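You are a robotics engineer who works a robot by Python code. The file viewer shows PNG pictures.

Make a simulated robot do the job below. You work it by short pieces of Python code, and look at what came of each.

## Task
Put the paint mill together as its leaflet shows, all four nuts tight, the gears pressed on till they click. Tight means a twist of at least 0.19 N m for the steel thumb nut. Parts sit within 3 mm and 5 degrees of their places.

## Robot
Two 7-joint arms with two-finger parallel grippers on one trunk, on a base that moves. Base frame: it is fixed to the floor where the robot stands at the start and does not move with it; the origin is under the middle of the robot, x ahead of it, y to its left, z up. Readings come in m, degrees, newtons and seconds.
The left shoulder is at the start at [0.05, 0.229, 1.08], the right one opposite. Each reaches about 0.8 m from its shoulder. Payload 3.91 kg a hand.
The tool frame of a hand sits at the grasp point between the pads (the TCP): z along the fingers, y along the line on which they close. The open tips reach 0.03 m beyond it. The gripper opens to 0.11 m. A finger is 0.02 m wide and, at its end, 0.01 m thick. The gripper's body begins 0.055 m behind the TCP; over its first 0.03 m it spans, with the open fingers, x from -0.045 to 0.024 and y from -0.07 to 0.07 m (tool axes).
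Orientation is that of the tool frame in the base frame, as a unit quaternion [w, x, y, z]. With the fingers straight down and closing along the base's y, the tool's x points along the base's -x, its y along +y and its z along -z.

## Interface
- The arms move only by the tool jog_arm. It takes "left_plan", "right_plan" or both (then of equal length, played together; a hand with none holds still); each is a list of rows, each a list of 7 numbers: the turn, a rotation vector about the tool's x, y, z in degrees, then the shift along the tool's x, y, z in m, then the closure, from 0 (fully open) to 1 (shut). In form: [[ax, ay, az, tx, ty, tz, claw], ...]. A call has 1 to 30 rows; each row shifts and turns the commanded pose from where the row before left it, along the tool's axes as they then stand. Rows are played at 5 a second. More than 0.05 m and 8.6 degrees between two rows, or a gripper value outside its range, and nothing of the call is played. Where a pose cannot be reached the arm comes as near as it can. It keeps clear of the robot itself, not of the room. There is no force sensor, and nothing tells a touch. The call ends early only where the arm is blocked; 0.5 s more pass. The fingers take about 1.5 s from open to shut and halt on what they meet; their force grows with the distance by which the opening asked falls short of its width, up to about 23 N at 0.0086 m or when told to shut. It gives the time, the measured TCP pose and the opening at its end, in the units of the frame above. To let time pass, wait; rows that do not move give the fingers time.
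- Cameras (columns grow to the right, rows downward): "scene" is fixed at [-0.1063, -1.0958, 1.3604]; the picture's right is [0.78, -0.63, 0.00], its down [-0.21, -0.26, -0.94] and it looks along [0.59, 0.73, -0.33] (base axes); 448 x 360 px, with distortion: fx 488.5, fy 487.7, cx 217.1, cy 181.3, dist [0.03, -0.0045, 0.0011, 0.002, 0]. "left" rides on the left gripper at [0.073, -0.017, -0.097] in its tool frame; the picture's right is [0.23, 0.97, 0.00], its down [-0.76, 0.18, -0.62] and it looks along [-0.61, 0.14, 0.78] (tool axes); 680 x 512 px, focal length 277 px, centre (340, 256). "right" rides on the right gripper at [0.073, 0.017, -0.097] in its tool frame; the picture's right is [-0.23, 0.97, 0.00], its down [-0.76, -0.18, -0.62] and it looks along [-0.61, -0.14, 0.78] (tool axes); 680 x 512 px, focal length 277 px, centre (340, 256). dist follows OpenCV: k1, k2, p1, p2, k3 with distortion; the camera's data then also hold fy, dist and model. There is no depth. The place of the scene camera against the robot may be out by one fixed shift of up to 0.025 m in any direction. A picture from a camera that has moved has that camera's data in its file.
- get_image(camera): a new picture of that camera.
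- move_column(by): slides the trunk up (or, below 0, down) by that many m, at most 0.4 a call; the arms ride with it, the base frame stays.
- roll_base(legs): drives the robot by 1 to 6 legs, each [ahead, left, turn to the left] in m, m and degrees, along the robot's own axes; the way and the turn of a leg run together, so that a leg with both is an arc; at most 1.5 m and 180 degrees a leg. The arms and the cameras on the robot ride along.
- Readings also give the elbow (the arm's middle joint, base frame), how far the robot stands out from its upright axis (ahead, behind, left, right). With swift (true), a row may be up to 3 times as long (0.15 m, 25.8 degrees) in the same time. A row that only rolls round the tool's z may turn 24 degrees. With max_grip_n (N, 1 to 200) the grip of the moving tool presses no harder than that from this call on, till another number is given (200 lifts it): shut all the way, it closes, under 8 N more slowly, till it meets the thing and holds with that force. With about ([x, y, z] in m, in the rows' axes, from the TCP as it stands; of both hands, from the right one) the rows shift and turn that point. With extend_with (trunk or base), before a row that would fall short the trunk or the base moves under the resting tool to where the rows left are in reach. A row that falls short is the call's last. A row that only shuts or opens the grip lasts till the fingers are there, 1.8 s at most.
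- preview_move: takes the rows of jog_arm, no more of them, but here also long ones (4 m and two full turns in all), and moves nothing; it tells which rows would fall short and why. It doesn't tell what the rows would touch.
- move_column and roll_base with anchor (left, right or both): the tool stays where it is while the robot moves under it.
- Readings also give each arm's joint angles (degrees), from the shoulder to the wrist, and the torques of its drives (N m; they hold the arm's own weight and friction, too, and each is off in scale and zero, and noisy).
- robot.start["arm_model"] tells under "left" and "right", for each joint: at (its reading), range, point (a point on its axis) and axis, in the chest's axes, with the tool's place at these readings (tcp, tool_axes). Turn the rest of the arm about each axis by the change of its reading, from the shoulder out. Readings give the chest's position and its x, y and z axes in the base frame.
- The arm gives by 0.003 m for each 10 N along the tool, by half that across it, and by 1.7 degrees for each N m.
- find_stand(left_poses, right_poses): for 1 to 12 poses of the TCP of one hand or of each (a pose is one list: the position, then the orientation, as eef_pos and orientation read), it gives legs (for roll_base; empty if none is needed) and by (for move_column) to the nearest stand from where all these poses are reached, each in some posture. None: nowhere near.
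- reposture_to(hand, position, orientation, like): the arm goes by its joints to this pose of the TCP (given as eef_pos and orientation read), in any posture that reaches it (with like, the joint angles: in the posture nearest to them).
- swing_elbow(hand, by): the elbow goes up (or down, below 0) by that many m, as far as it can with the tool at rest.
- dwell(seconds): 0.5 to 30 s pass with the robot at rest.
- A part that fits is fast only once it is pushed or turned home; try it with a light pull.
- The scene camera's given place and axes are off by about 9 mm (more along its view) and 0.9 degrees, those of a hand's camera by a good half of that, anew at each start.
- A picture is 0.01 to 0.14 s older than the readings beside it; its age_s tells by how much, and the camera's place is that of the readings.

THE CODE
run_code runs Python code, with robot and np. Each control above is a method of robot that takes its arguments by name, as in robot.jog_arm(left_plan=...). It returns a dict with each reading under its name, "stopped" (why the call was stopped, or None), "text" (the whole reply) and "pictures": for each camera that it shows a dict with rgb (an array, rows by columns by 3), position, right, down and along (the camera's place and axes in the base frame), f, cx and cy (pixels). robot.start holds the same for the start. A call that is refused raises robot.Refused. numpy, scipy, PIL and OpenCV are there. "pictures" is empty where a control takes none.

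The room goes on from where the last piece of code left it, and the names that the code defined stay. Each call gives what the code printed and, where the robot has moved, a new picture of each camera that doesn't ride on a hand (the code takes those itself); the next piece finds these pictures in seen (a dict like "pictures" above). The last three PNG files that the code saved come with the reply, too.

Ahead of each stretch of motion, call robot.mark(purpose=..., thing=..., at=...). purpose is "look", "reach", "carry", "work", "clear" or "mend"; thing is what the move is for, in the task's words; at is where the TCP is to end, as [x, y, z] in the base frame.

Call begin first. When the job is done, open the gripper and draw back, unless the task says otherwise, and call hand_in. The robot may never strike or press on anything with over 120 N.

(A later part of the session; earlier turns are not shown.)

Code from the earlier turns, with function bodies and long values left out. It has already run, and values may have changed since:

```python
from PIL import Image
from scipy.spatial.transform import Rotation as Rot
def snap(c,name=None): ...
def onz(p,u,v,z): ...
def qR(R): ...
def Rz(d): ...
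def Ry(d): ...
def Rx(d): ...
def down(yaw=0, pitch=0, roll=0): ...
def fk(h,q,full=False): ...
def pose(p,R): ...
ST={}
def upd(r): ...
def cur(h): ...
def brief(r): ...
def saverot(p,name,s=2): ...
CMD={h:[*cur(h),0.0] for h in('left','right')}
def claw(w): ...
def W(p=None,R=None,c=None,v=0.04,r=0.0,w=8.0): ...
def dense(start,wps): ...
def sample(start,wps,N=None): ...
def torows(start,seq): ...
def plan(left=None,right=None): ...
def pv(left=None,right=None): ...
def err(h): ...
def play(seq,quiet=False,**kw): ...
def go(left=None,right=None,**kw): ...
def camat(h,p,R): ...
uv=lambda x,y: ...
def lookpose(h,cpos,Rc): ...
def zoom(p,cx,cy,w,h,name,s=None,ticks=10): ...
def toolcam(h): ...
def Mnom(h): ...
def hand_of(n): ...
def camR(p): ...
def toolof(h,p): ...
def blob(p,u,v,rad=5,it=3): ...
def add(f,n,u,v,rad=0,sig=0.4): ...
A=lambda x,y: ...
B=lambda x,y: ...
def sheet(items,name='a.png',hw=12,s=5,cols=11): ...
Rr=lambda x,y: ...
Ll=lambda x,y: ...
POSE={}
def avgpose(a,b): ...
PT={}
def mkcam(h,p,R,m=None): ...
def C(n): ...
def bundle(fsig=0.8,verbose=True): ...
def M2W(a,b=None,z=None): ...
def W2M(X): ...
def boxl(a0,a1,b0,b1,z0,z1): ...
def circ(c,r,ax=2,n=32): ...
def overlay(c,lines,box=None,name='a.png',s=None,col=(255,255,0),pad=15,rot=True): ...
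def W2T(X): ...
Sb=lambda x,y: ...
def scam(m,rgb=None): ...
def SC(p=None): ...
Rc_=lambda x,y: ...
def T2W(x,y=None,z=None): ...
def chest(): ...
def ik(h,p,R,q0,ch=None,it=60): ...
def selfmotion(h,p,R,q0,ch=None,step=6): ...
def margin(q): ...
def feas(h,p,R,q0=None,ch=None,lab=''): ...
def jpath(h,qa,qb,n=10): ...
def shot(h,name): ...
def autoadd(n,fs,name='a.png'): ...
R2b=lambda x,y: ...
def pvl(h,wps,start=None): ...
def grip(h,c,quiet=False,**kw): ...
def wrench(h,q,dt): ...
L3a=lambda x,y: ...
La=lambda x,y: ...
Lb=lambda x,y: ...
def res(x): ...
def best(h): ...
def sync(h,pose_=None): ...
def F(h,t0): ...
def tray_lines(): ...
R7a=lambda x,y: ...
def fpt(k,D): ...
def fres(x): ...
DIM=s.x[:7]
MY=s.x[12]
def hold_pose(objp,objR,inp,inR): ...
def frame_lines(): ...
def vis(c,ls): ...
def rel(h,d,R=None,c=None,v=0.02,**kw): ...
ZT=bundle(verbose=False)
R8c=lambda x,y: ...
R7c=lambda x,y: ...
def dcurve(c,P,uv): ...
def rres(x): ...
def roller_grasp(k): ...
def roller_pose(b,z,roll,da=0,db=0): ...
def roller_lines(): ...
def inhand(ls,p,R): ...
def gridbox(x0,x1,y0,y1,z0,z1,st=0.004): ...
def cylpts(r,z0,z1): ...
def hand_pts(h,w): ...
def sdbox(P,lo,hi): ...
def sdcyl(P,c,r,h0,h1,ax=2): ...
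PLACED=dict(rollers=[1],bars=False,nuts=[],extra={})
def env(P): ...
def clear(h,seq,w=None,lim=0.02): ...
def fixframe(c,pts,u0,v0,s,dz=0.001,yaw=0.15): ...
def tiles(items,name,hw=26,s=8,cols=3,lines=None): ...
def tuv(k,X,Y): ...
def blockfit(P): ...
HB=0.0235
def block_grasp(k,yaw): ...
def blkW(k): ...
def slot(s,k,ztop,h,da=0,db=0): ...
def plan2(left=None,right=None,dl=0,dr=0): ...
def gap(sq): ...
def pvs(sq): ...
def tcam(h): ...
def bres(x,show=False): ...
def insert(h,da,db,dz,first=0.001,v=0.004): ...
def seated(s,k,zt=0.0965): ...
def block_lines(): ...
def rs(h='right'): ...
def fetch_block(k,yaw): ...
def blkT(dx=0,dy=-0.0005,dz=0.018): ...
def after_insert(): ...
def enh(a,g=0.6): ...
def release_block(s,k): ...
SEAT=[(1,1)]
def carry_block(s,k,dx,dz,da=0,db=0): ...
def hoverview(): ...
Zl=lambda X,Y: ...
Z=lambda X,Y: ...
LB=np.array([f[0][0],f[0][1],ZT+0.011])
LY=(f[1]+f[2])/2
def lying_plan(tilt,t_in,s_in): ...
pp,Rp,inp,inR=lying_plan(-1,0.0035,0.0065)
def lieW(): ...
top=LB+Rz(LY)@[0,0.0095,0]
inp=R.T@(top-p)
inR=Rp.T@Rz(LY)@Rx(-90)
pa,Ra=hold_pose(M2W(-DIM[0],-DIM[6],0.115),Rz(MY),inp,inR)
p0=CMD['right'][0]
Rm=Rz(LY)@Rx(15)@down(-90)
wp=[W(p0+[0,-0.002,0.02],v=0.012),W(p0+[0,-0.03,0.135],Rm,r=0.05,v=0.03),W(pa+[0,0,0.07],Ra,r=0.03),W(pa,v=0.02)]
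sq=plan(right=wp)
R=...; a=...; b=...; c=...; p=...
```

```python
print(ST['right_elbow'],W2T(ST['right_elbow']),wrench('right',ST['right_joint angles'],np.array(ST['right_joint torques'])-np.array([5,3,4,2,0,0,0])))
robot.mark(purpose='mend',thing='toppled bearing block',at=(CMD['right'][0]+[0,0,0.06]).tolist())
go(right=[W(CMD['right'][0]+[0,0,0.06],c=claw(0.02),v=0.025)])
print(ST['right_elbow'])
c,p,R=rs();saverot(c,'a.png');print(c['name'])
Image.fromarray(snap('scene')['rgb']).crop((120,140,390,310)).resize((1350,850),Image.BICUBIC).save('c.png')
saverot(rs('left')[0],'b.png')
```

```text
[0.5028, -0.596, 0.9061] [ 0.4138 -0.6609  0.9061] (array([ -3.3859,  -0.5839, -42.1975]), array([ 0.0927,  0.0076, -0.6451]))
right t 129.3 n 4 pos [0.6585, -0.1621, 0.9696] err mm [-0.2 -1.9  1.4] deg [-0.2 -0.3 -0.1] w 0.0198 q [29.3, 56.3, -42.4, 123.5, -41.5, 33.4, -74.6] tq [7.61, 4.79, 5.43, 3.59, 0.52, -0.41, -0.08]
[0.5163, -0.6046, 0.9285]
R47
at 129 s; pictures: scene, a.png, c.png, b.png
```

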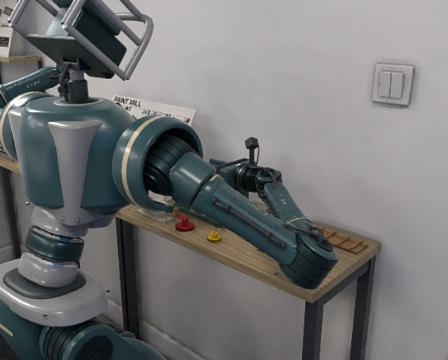

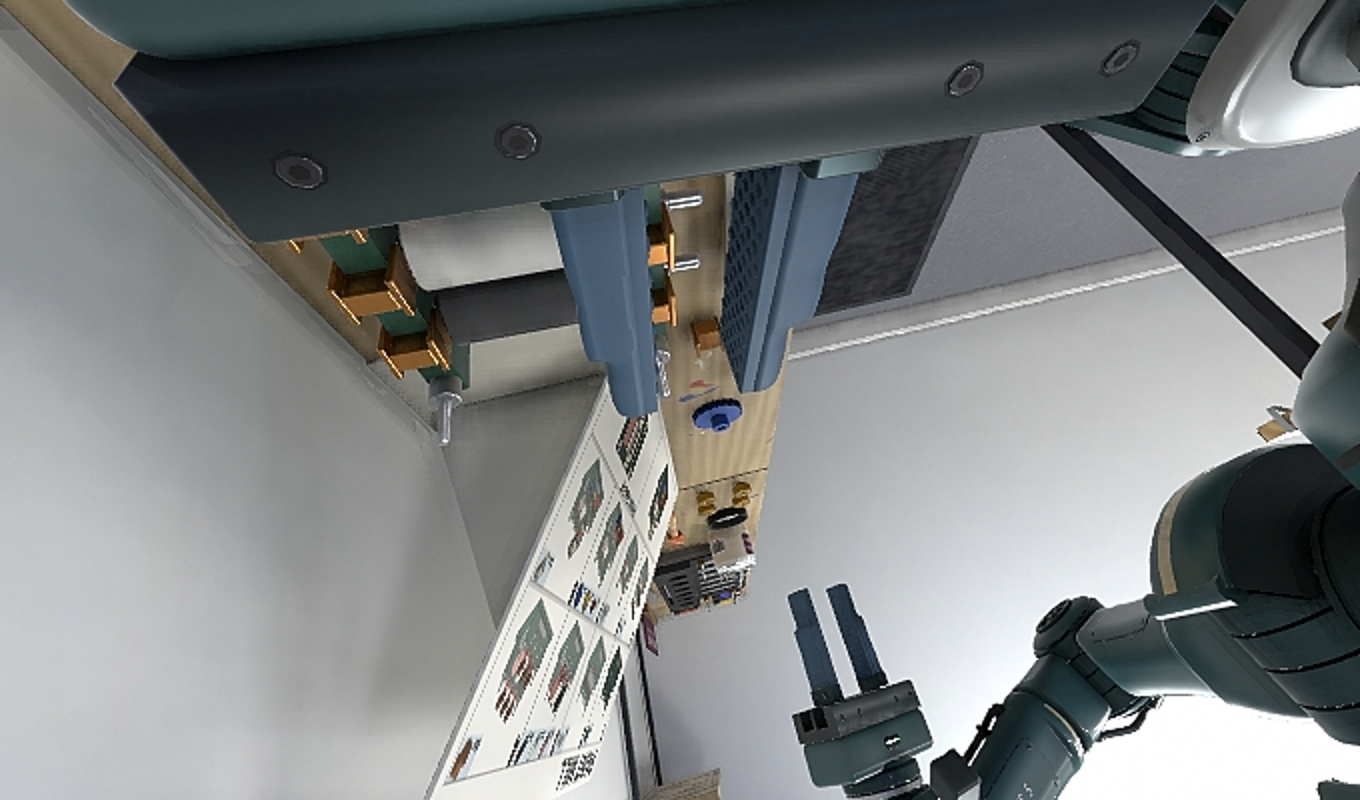

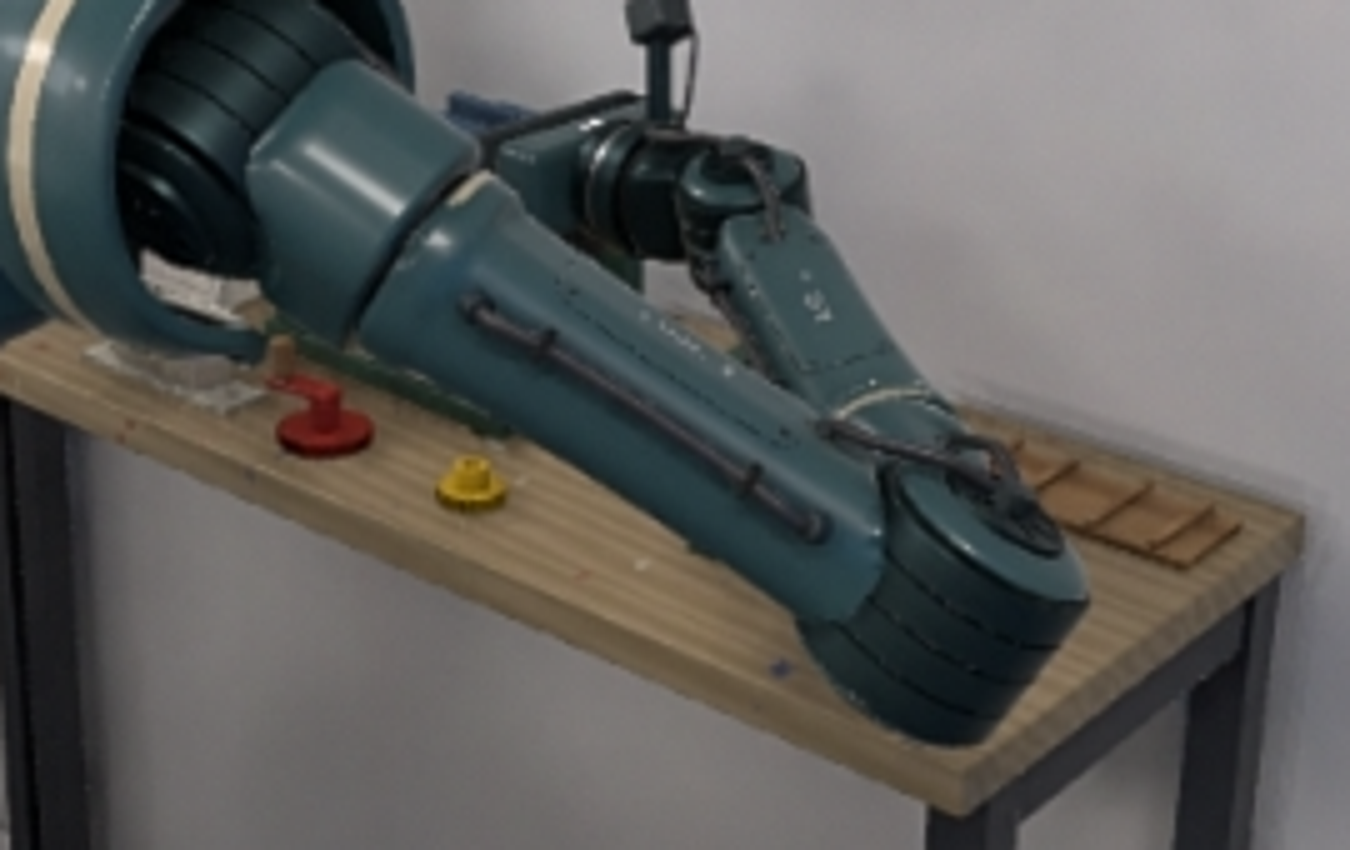

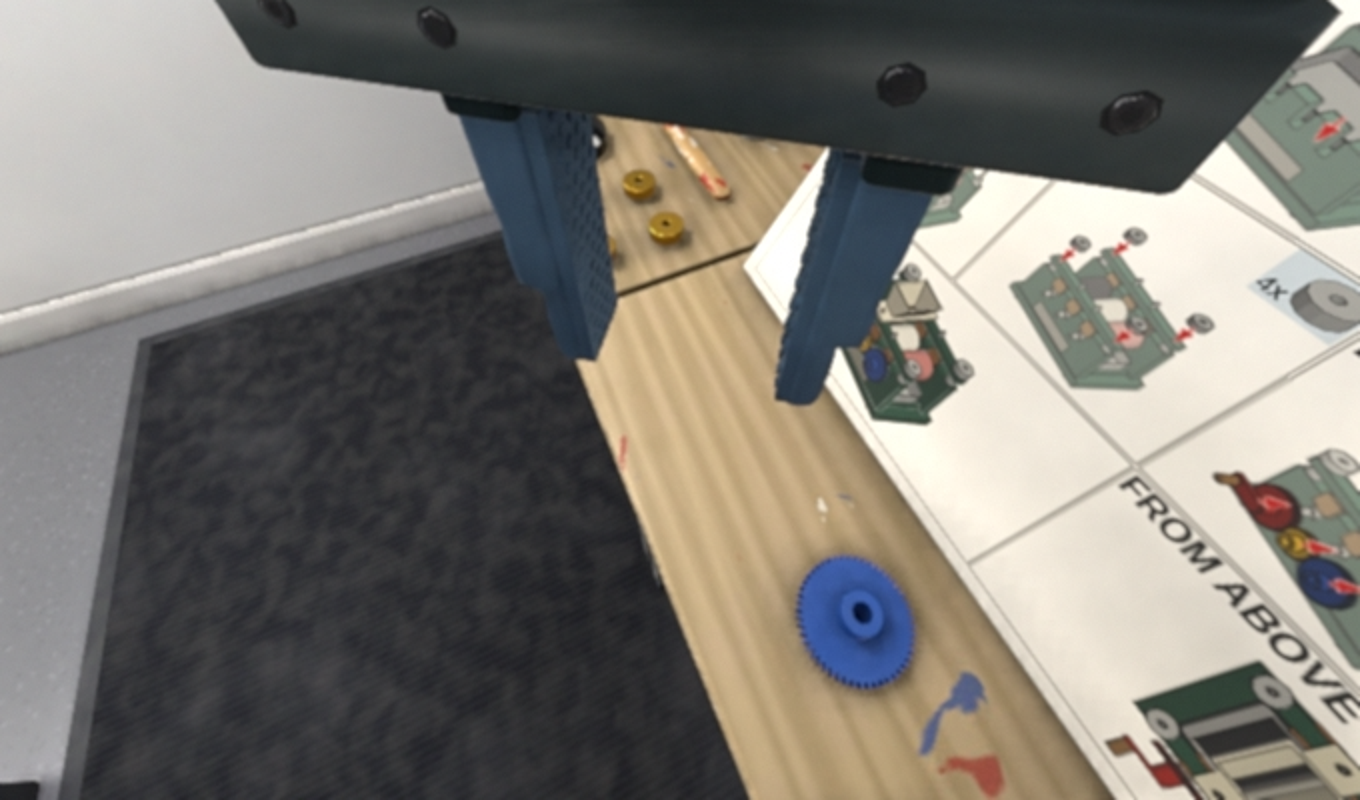

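```python
c=C('R47');X=onz(c,*A(706,334),ZT+0.011);print(X,W2T(X))
u,v=A(706,334);u=int(u);v=int(v)
a=overlay(c,lieW(),(u-25,v-25,u+25,v+25),None,14)[::-1,::-1];b=zoom(c,u,v,50,50,None,14)[::-1,::-1]
Image.fromarray(enh(np.hstack([b,a]),0.8)).save('b.png')
overlay(c,vis(c,[M2W(l) for l in frame_lines()]),(300,150,560,330),'a.png',5);
```

```text
[0.5832 0.1053 0.808 ] [0.5922 0.0221 0.808 ]
None raw u = 350.5 - X/14 ; v = 256.5 - Y/14
None raw u = 350.5 - X/14 ; v = 256.5 - Y/14
a.png raw u = 559.5 - X/5 ; v = 329.5 - Y/5
at 129 s; pictures: b.png, a.png
```

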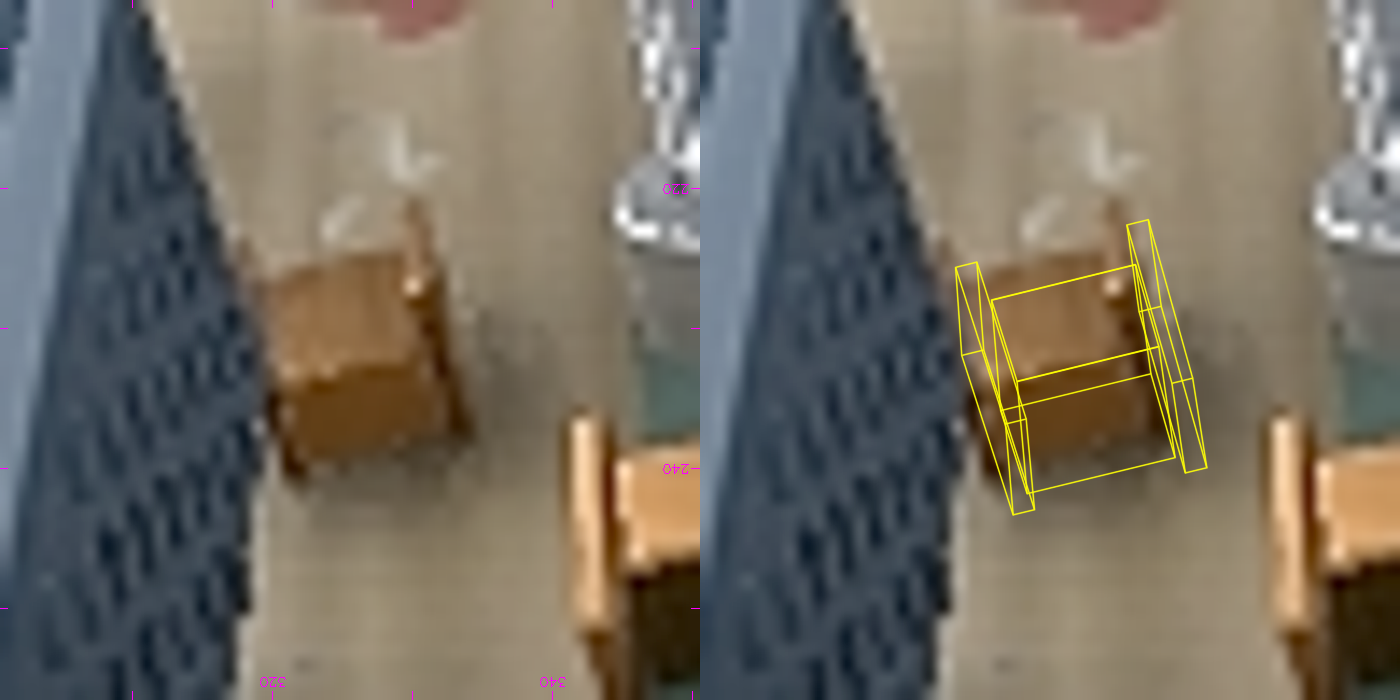

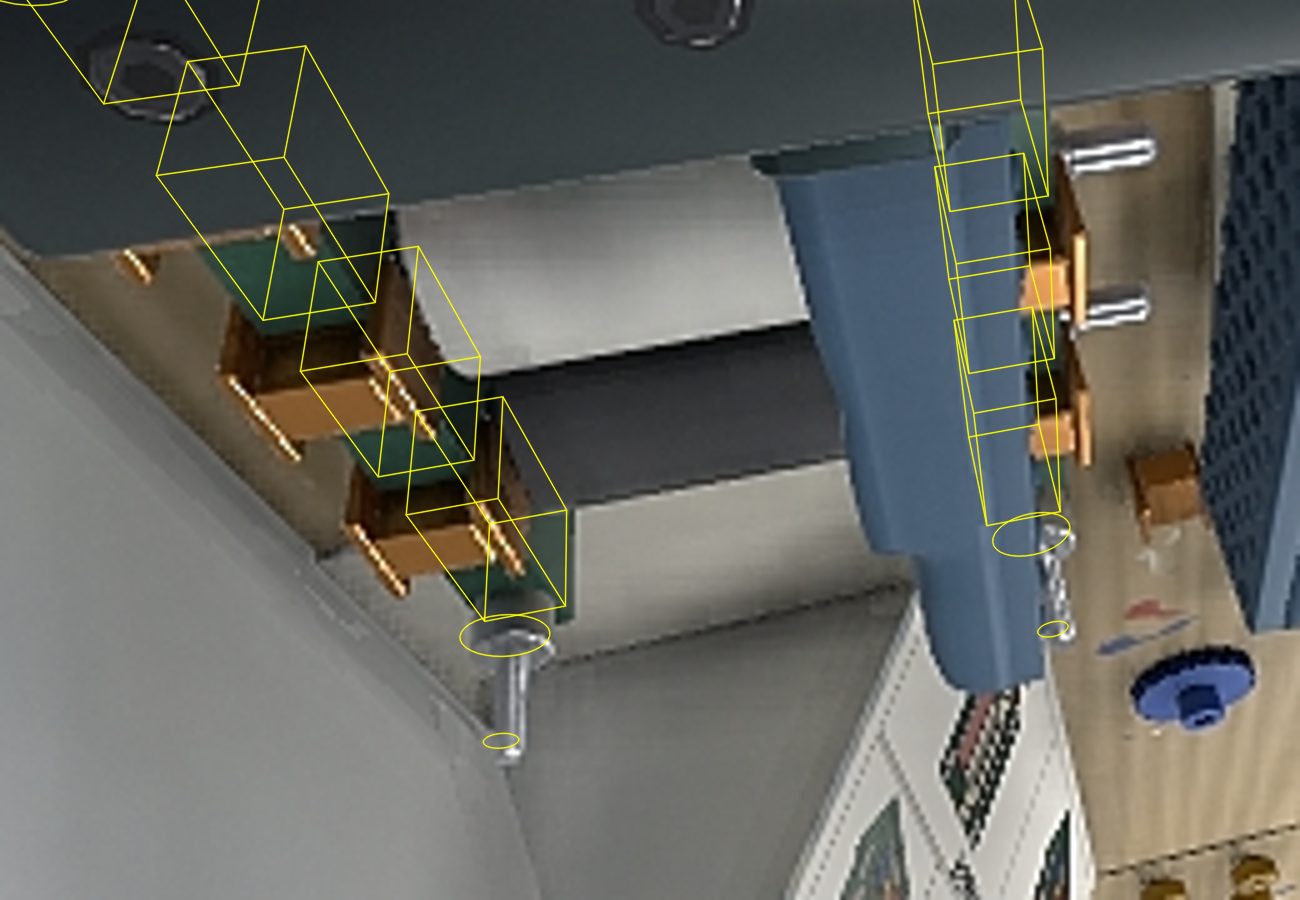

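```python
LB=LB+[-0.0005,-0.0005,0]
pp,Rp,inp,inR=lying_plan(-2,0.0055,0.0075)
sync('right',POSE['R47'])
p0=CMD['right'][0]
robot.mark(purpose='mend',thing='toppled bearing block',at=pp.tolist())
wp=[W(p0+[-0.005,0.02,0.015],r=0.02),W(pp+[0,-0.03,0.13],Rz(LY)@Rx(15)@down(-90),claw(0.036),r=0.05),W(pp+[0,0,0.03],Rp,r=0.015,v=0.03),W(pp,v=0.014)]
sq=plan(right=wp);clear('right',sq['right'])
if pvs(sq):
    play(sq);c,p,R=rs();print(c['name'],(p-pp)*1000)
    a=overlay(c,lieW(),(295,180,375,275),None,8);b=zoom(c,335,227,80,95,None,8)
    Image.fromarray(np.hstack([b,a])).save('b.png');saverot(c,'a.png')
```

```text
right 17 {'finger/table': (0.0032, 16)}
every row is in reach
right t 133.1 n 17 pos [0.5842, 0.1063, 0.8298] err mm [-0.1 -0.2 -0.7] deg [0.2 0.2 0. ] w 0.0359 q [92.6, -22.6, -104.3, 68.9, -81.9, 74.4, 0.6] tq [12.2, 0.4, 5.41, -0.64, -0.11, -0.18, -0.05]
R49 [-1.2412  0.7753 -0.368 ]
None raw u = 374.5 - X/8 ; v = 274.5 - Y/8
None raw u = 374.5 - X/8 ; v = 273.5 - Y/8
at 133 s; pictures: scene, b.png, a.png
```

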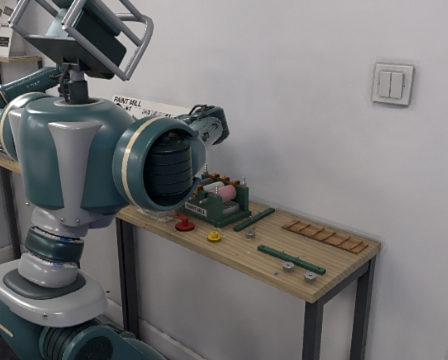

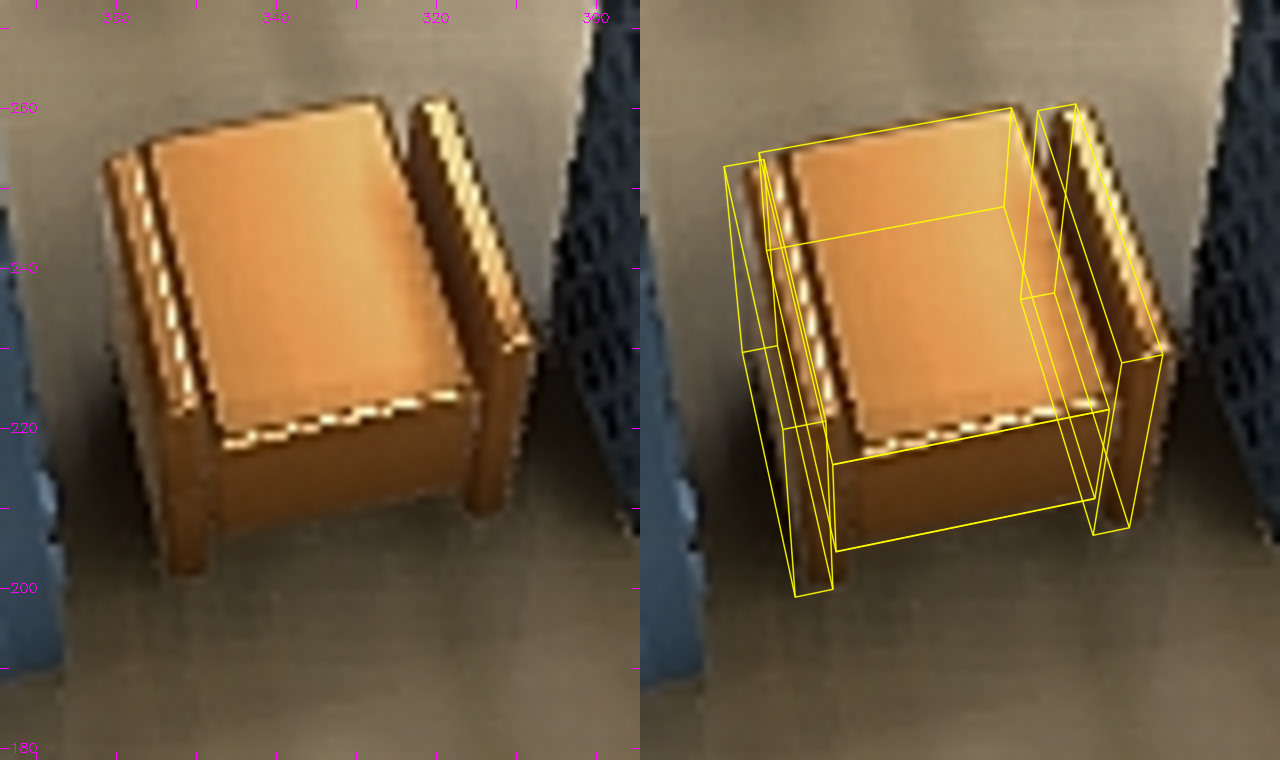

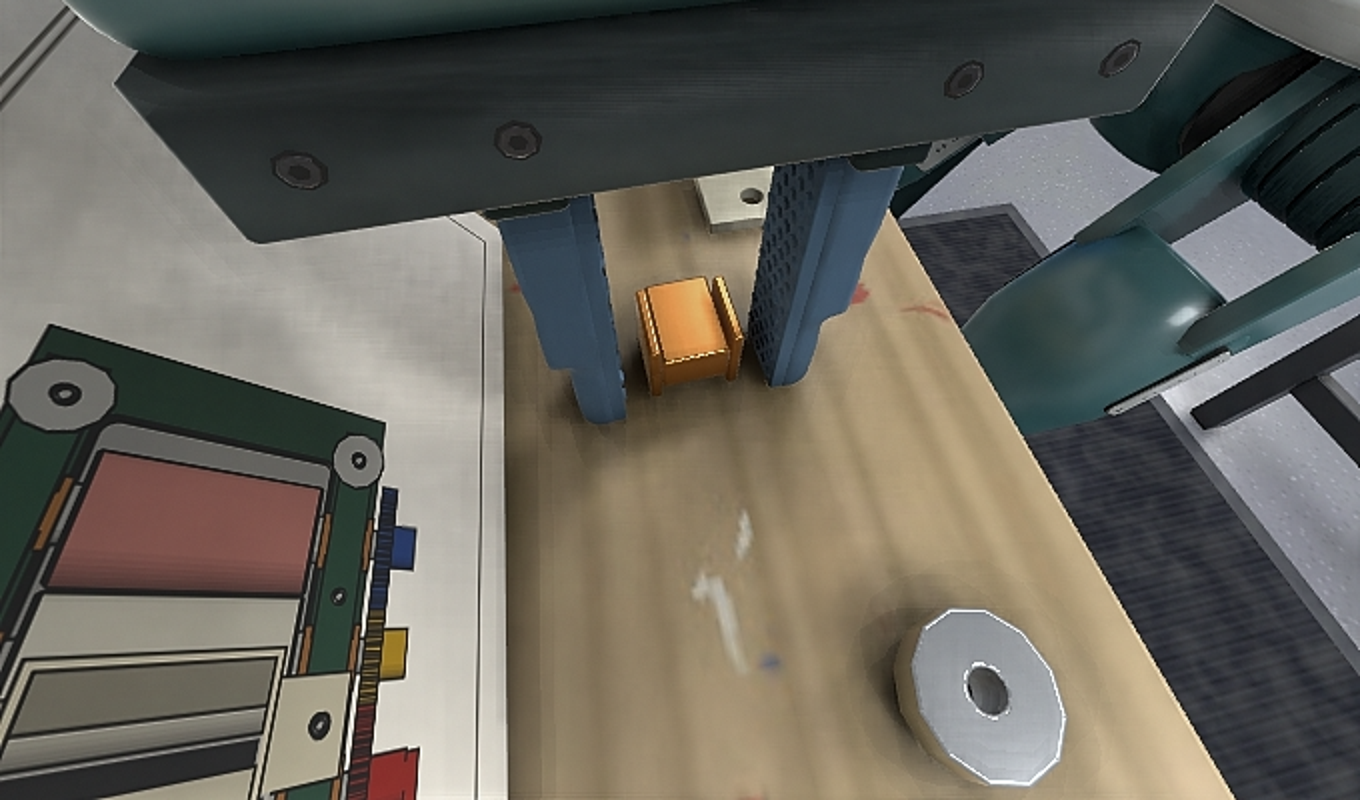

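```python
grip('right',1.0)
ca,p,R=rs();top=LB+Rz(LY)@[0,0.0095,0];inp=R.T@(top-p);inp[1]=-0.0005;inp[0]-=0.0005;print(inp)
t0=np.array(ST['right_joint torques'])
go(right=[W(CMD['right'][0]+[0,0,0.012],v=0.004)]);print(F('right',t0))
cb,p,R=rs()
a=zoom(ca,335,227,100,110,None,6);b=zoom(cb,335,227,100,110,None,6)
Image.fromarray(np.hstack([a,b])).save('b.png')
```

```text
right t 133.9 n 1 pos [0.5842, 0.1064, 0.8297] err mm [-0.1 -0.1 -0.8] deg [0.2 0.2 0. ] w 0.0224 q [92.6, -22.6, -104.3, 68.9, -81.9, 74.4, 0.6] tq [11.97, 0.59, 5.55, -0.52, -0.04, -0.12, -0.05]
[ 0.0041 -0.0005  0.0223]
right t 135.0 n 4 pos [0.5835, 0.108, 0.8426] err mm [-0.8  1.5  0.1] deg [0.2 0.2 0. ] w 0.0224 q [93.8, -22.5, -103.0, 68.9, -81.2, 75.5, 0.5] tq [12.17, 0.46, 5.8, -0.97, 0.01, -0.04, -0.09]
(array([0.5492, 0.8402, 0.9213]), array([-0.2298,  0.132 ,  0.0418]))
None raw u = 384.5 - X/6 ; v = 281.5 - Y/6
None raw u = 384.5 - X/6 ; v = 281.5 - Y/6
at 135 s; pictures: scene, b.png
```

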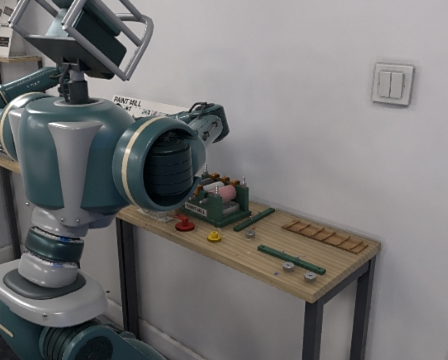

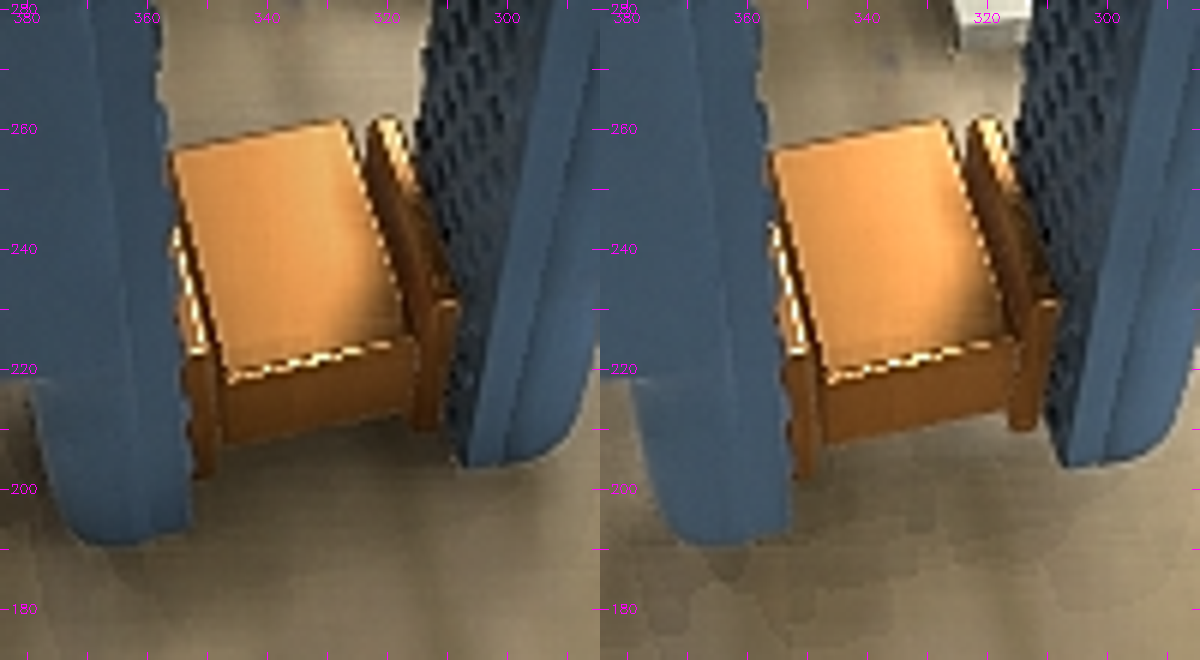

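```python
inR=Rp.T@Rz(LY)@Rx(-90)
pa,Ra=hold_pose(M2W(-DIM[0],-DIM[6],0.115),Rz(MY),inp,inR)
robot.mark(purpose='carry',thing='bearing block',at=(pa-[0,0,0.012]).tolist())
p0=CMD['right'][0]
go(right=[W(p0+[0,0,0.055],v=0.014)])
if ST['right_gripper_width']>0.02:
    Rm=Rz(LY)@Rx(18)@down(-90)
    wp=[W(p0+[0,-0.035,0.125],Rm,r=0.05,v=0.03),W(pa+[0,0,0.07],Ra,r=0.03),W(pa+[0,0,0.03],v=0.02)]
    sq=plan(right=wp);clear('right',sq['right'],0.023)
    if pvs(sq): play(sq)
c,p,R=rs();print(c['name'],W2M(p+R@inp),ST['right_elbow'])
overlay(c,vis(c,[M2W(l) for l in frame_lines()]),(200,120,480,340),'a.png',4);
```

```text
right t 136.5 n 5 pos [0.5837, 0.1084, 0.8988] err mm [-0.6  1.9  1.3] deg [0.2 0.2 0. ] w 0.0224 q [99.3, -21.5, -97.6, 69.6, -77.8, 80.5, 0.2] tq [12.18, 2.33, 5.8, -0.69, -0.07, -0.13, -0.01]
right 15 {'finger/stud': (0.014, 14)}
every row is in reach
right t 139.9 n 15 pos [0.6559, -0.1573, 0.9347] err mm [-2.7  2.  -2.3] deg [0.2 0.3 0. ] w 0.0224 q [26.9, 55.0, -45.8, 120.4, -36.1, 33.3, -84.8] tq [8.7, 4.64, 5.02, 4.09, 0.45, -0.24, -0.02]
R52 [-0.054  -0.0402  0.1429] [0.5099, -0.6038, 0.9171]
a.png raw u = 479.5 - X/4 ; v = 339.5 - Y/4
at 140 s; pictures: scene, a.png
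```

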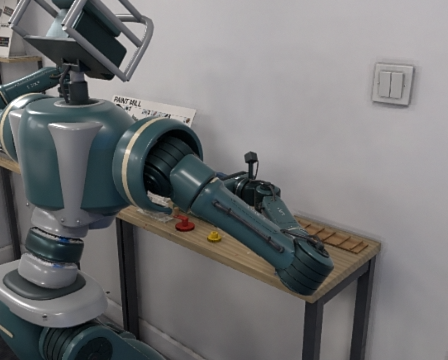

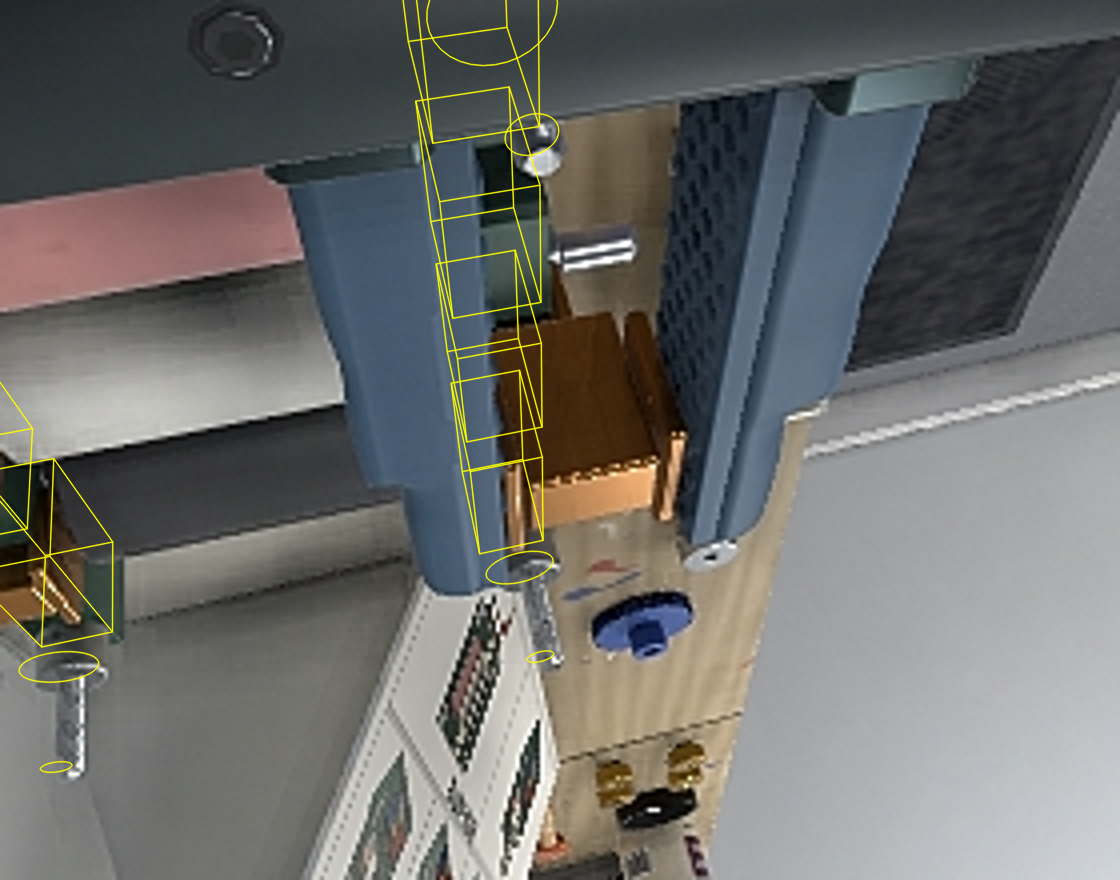

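```python
off=fixframe(c,[('sFR',542,163),('sFL',556,662),('sRL',74,775),('cRL',72,674)],479.5,339.5,4,dz=0.002,yaw=0.3)
print(W2M(p+R@inp),Rot.from_matrix(Rz(MY).T@R@inR).as_euler('xyz',degrees=True))
BL_=[(l@inR.T+inp)@R.T+p for l in block_lines()+boxl(-.0085,.0085,-.0057,.0057,-HB,0)]
a=overlay(c,BL_,(295,190,375,310),None,8);b=zoom(c,335,250,80,120,None,8)
Image.fromarray(enh(np.hstack([b,a]),0.7)).save('b.png')
```

```text
frame offset mm [-1.6  3.8  0.9] yaw 0.38 res [-0.3  0.3  1.4 -0.5  0.2  0.2 -0.9 -0.3]
[-0.054  -0.0402  0.1429] [ 0.2049  0.3032 -0.0775]
None raw u = 374.5 - X/8 ; v = 309.5 - Y/8
None raw u = 374.5 - X/8 ; v = 309.5 - Y/8
at 140 s; pictures: b.png
```

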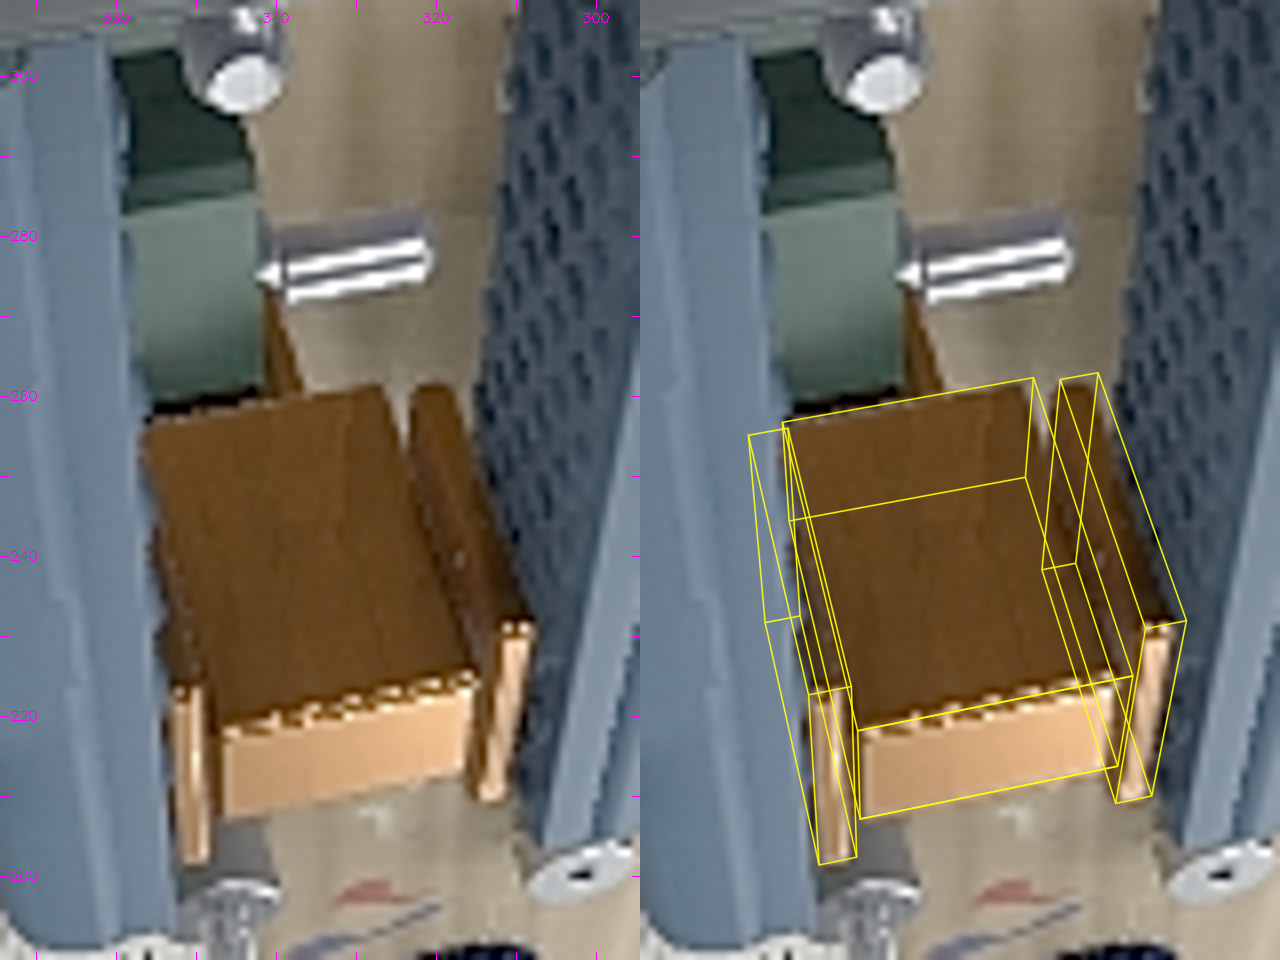

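```python
t0=np.array(ST['right_joint torques'])
rel('right',Rz(MY)@[0.0008,0.0008,-0.030],v=0.012);print(F('right',t0))
c,p,R=rs();print(c['name'],W2M(p+R@inp),ST['right_elbow'])
overlay(c,vis(c,[M2W(l) for l in frame_lines()]),(200,120,480,340),'a.png',4);
Image.fromarray(enh(zoom(c,335,262,80,110,None,9),0.7)).save('b.png')
```

```text
right t 141.1 n 4 pos [0.6593, -0.158, 0.9057] err mm [-0.   0.4 -1.3] deg [ 0.1  0.3 -0.3] w 0.0224 q [23.3, 52.8, -45.6, 117.0, -36.4, 35.4, -89.3] tq [7.93, 3.91, 5.18, 4.12, 0.57, 0.01, -0.07]
(array([-0.3656, -0.2433, -0.6647]), array([ 0.3692, -0.021 ,  0.1376]))
R53 [-0.0521 -0.04    0.1134] [0.5023, -0.5946, 0.9026]
a.png raw u = 479.5 - X/4 ; v = 339.5 - Y/4
None raw u = 374.5 - X/9 ; v = 316.5 - Y/9
at 141 s; pictures: scene, a.png, b.png
```

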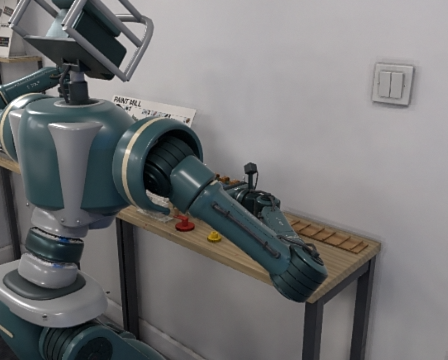

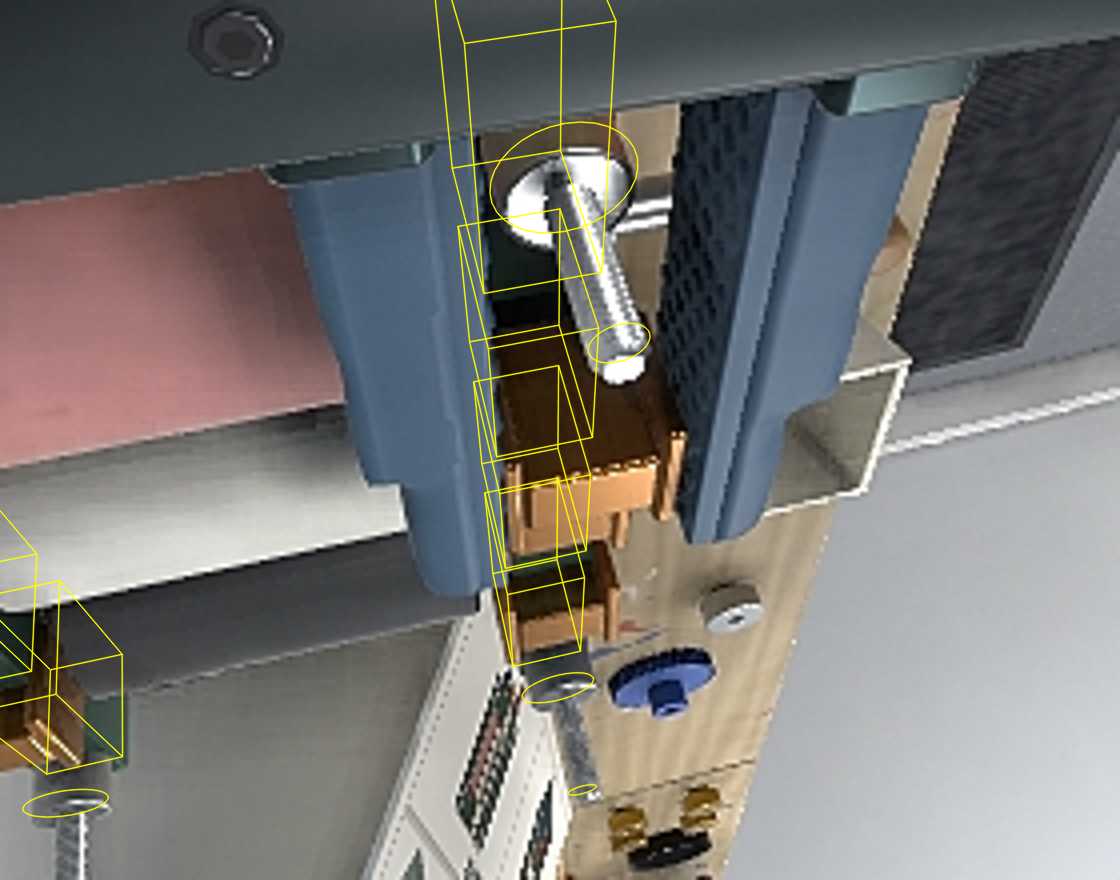

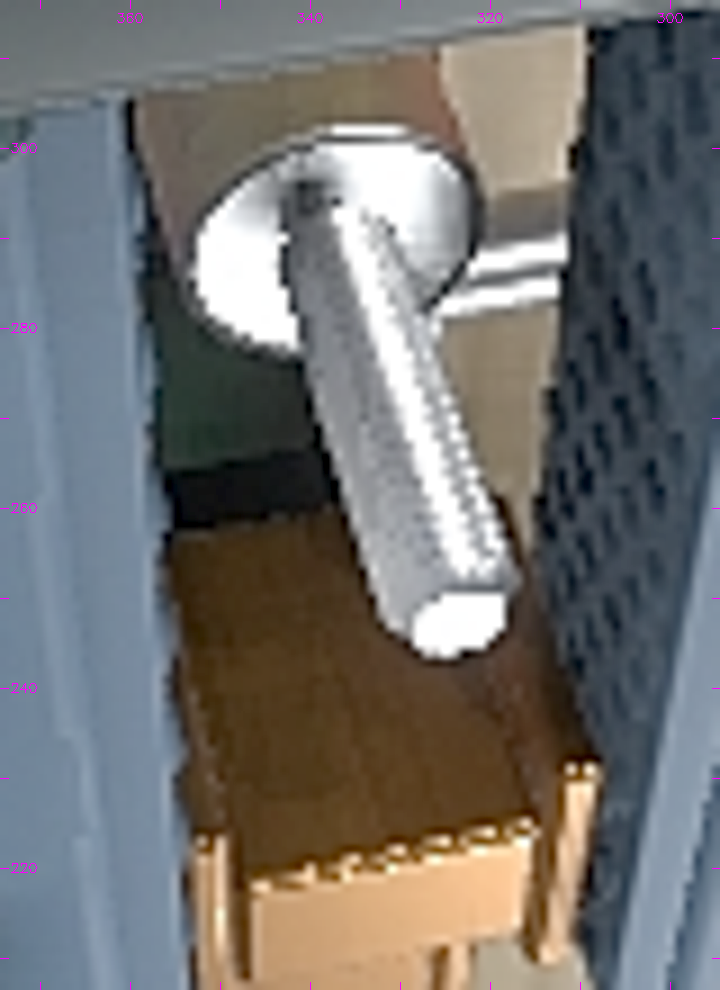

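```python
X=lambda u,v:((479.5-u)*4,(339.5-v)*4)
for zs in(0.1182,0.1195,0.1205):
    DIM[2]=zs;off=fixframe(c,[('cFR',*X(337.1,289.5)),('sFR',*X(323.5,247.2)),('sFL',590,797),('cFL',563,690),('cRL',72,806)],479.5,339.5,4,dz=0.002,yaw=0.3)
    print(zs,Rz(off[3])@[-DIM[0],-DIM[6],0.0855]+off[:3])
Zb=lambda X,Y:(374.5-X/9,316.5-Y/9)
print('near tooth edge',W2M(onz(c,*Zb(250,462),ZT+0.0855+off[2])),'block',W2M(p+R@inp))
```

```text
frame offset mm [-0.6  2.9  0.6] yaw 0.14 res [-0.1 -0.4 -0.   1.1  0.8  0.3  0.2 -1.  -0.8 -0.8]
0.1182 [-0.0523 -0.0394  0.0861]
frame offset mm [-0.6  3.  -0.2] yaw 0.12 res [ 0.3  0.6 -0.4 -0.3  0.7 -0.4  0.4 -0.3 -0.9  0.1]
0.1195 [-0.0523 -0.0393  0.0853]
frame offset mm [-0.6  3.1 -0.8] yaw 0.11 res [ 0.6  1.3 -0.7 -1.3  0.6 -0.9  0.6  0.4 -0.9  0.8]
0.1205 [-0.0523 -0.0391  0.0847]
near tooth edge [-0.0502 -0.0449  0.0848] block [-0.0521 -0.04    0.1134]
at 141 s; pictures: none, as the robot has not moved
```

```python
DIM[2]=0.1192
insert('right',-0.0002,0.0007,0.0098)
c,p,R=rs();print(c['name'],W2M(p+R@inp),ST['right_elbow'])
overlay(c,vis(c,[M2W(l) for l in frame_lines()]),(250,150,430,320),'a.png',5);
```

```text
right t 142.1 n 4 pos [0.6573, -0.1566, 0.896] err mm [-1.8  1.2 -1.2] deg [0.2 0.3 0. ] w 0.0224 q [22.2, 52.1, -45.5, 115.9, -36.4, 36.2, -90.8] tq [7.54, 3.76, 5.13, 4.06, 0.54, -0.01, -0.1]
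force (mill axes) [-0.2  0.2 -0.6] [ 0.09 -0.02 -0.05]
R54 [-0.0527 -0.0396  0.1038] [0.5009, -0.5923, 0.8937]
a.png raw u = 429.5 - X/5 ; v = 319.5 - Y/5
at 142 s; pictures: scene, a.png
```

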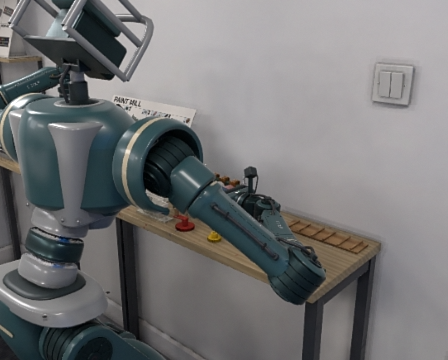

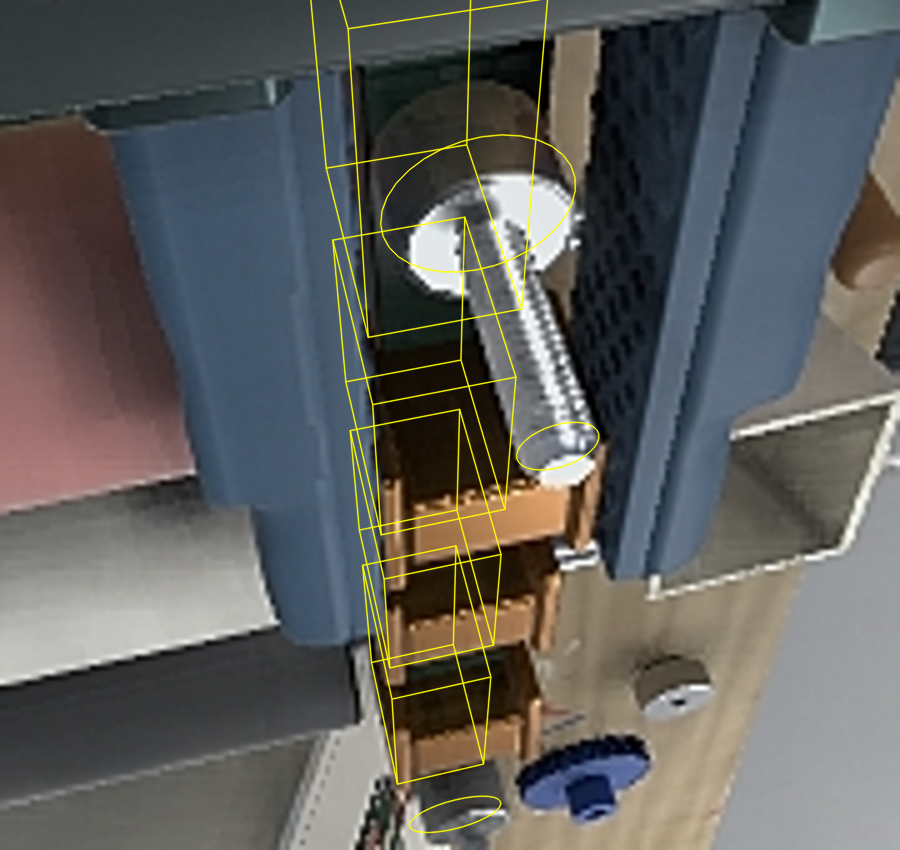

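```python
robot.mark(purpose='clear',thing='bearing block',at=(CMD['right'][0]+[0,0,0.06]).tolist())
grip('right',claw(0.036),quiet=True)
c,p,R=rs();SEAT.append((-1,-1))
dO=Rz(MY)@[-0.0006,0.003,0]
overlay(c,[l+dO for k in(-1,0,1) for l in seated(-1,k)],(270,160,410,300),'a.png',6);
# bars
def barpose(a,b): 
    d=b-a;return (a+b)/2,np.degrees(np.arctan2(d[1],d[0])),np.linalg.norm(d)
print(barpose(PT['bar1f'],PT['bar1r']),barpose(PT['bar2r'],PT['bar2l']))
```

```text
a.png raw u = 409.5 - X/6 ; v = 299.5 - Y/6
(array([ 0.7623, -0.2136,  0.8074]), np.float64(11.381524350355399), np.float64(0.15601266504295905)) (array([ 0.6657, -0.4318,  0.8071]), np.float64(98.09541887281468), np.float64(0.15651489400079452))
at 143 s; pictures: scene, a.png
```

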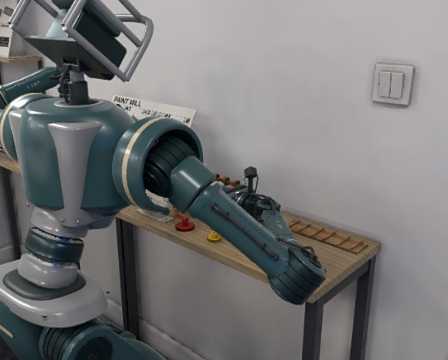

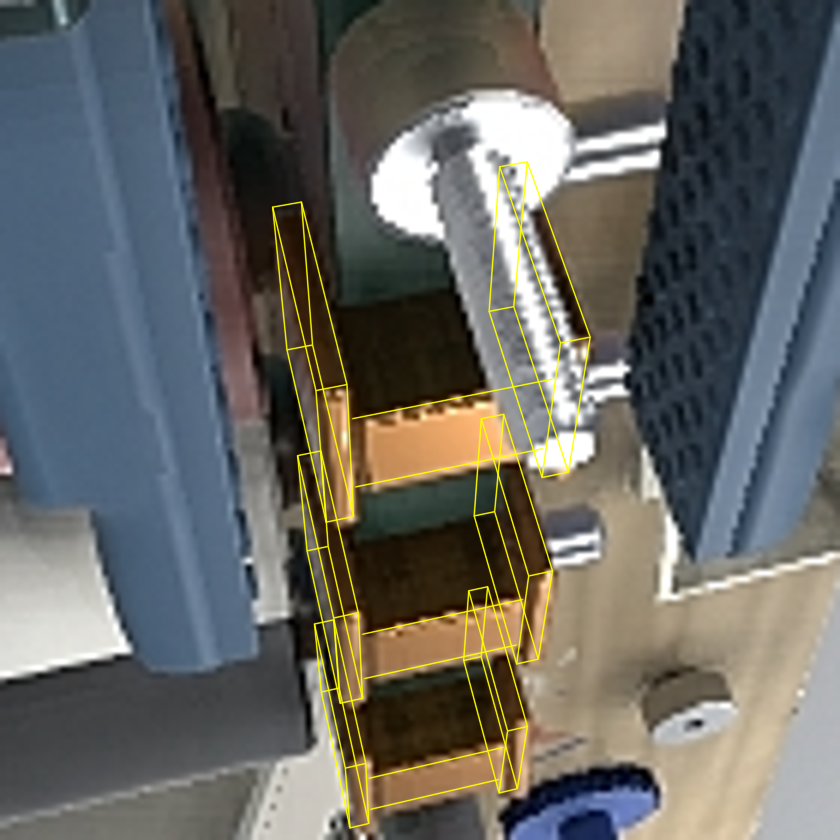

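```python
for k in('bar1','nutB'): PLACED['extra'].pop(k)
BAR={1:barpose(PT['bar1f'],PT['bar1r'])[:2],2:(barpose(PT['bar2r'],PT['bar2l'])[0],barpose(PT['bar2r'],PT['bar2l'])[1]-180)}
TB=0.0103
def bar_lines(): return boxl(-0.089,0.089,-0.008,0.008,-TB,0)+[circ([s*0.0782,0,0],0.00375) for s in(-1,1)]+[circ([s*0.0211,0,z],0.0028) for s in(-1,1) for z in(0,0.008)]
def barW(k): return [l@Rz(BAR[k][1]).T+[*BAR[k][0][:2],ZT+TB] for l in bar_lines()]
OFFB=0.033
def bar_grasp(k):
    P,yw=BAR[k];return np.array([P[0],P[1],ZT+0.0325])+Rz(yw)@[-OFFB,0,0],down(yw)
pg,Rg=bar_grasp(1)
sync('right',(p,R));p0=CMD['right'][0]
robot.mark(purpose='reach',thing='bar',at=pg.tolist())
wp=[W(p0+[0,0,0.06],r=0.025,v=0.025),W(pg+[0,-0.01,0.145],Rg,claw(0.028),r=0.03),W(pg+[0,0,0.04],v=0.03)]
sq=plan(right=wp);clear('right',sq['right']+[(pg,Rg,claw(0.028))])
if pvs(sq):
    play(sq);c,p,R=rs();print(c['name'],(p-CMD['right'][0])*1000,ST['right_elbow'])
    overlay(c,barW(1),(240,60,440,330),'a.png',3);saverot(c,'b.png')
```

```text
right 24 {'finger/frame': (-0.0008, 23), 'finger/stud': (0.0102, 0), 'finger/roller': (0.0126, 0), 'finger/blocks': (0.0076, 0), 'body/stud': (0.0106, 23), 'finger/table': (0.0025, 23), 'body/frame': (0.0096, 23), 'body/roller': (0.0116, 23), 'body/blocks': (0.0169, 23), 'cam/stud': (0.0171, 23)}
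every row is in reach
right t 148.0 n 23 pos [0.7308, -0.2201, 0.8694] err mm [ 0.8 -0.  -0.1] deg [-0.1  0.1  0.2] w 0.0289 q [83.2, 39.1, -85.0, 107.1, -94.9, 92.3, -113.6] tq [13.02, 0.77, 6.19, 0.75, -0.02, -0.09, -0.04]
R56 [ 1.1473  0.1873 -0.6109] [0.6489, -0.5076, 1.0486]
a.png raw u = 439.5 - X/3 ; v = 329.5 - Y/3
at 148 s; pictures: scene, a.png, b.png
```

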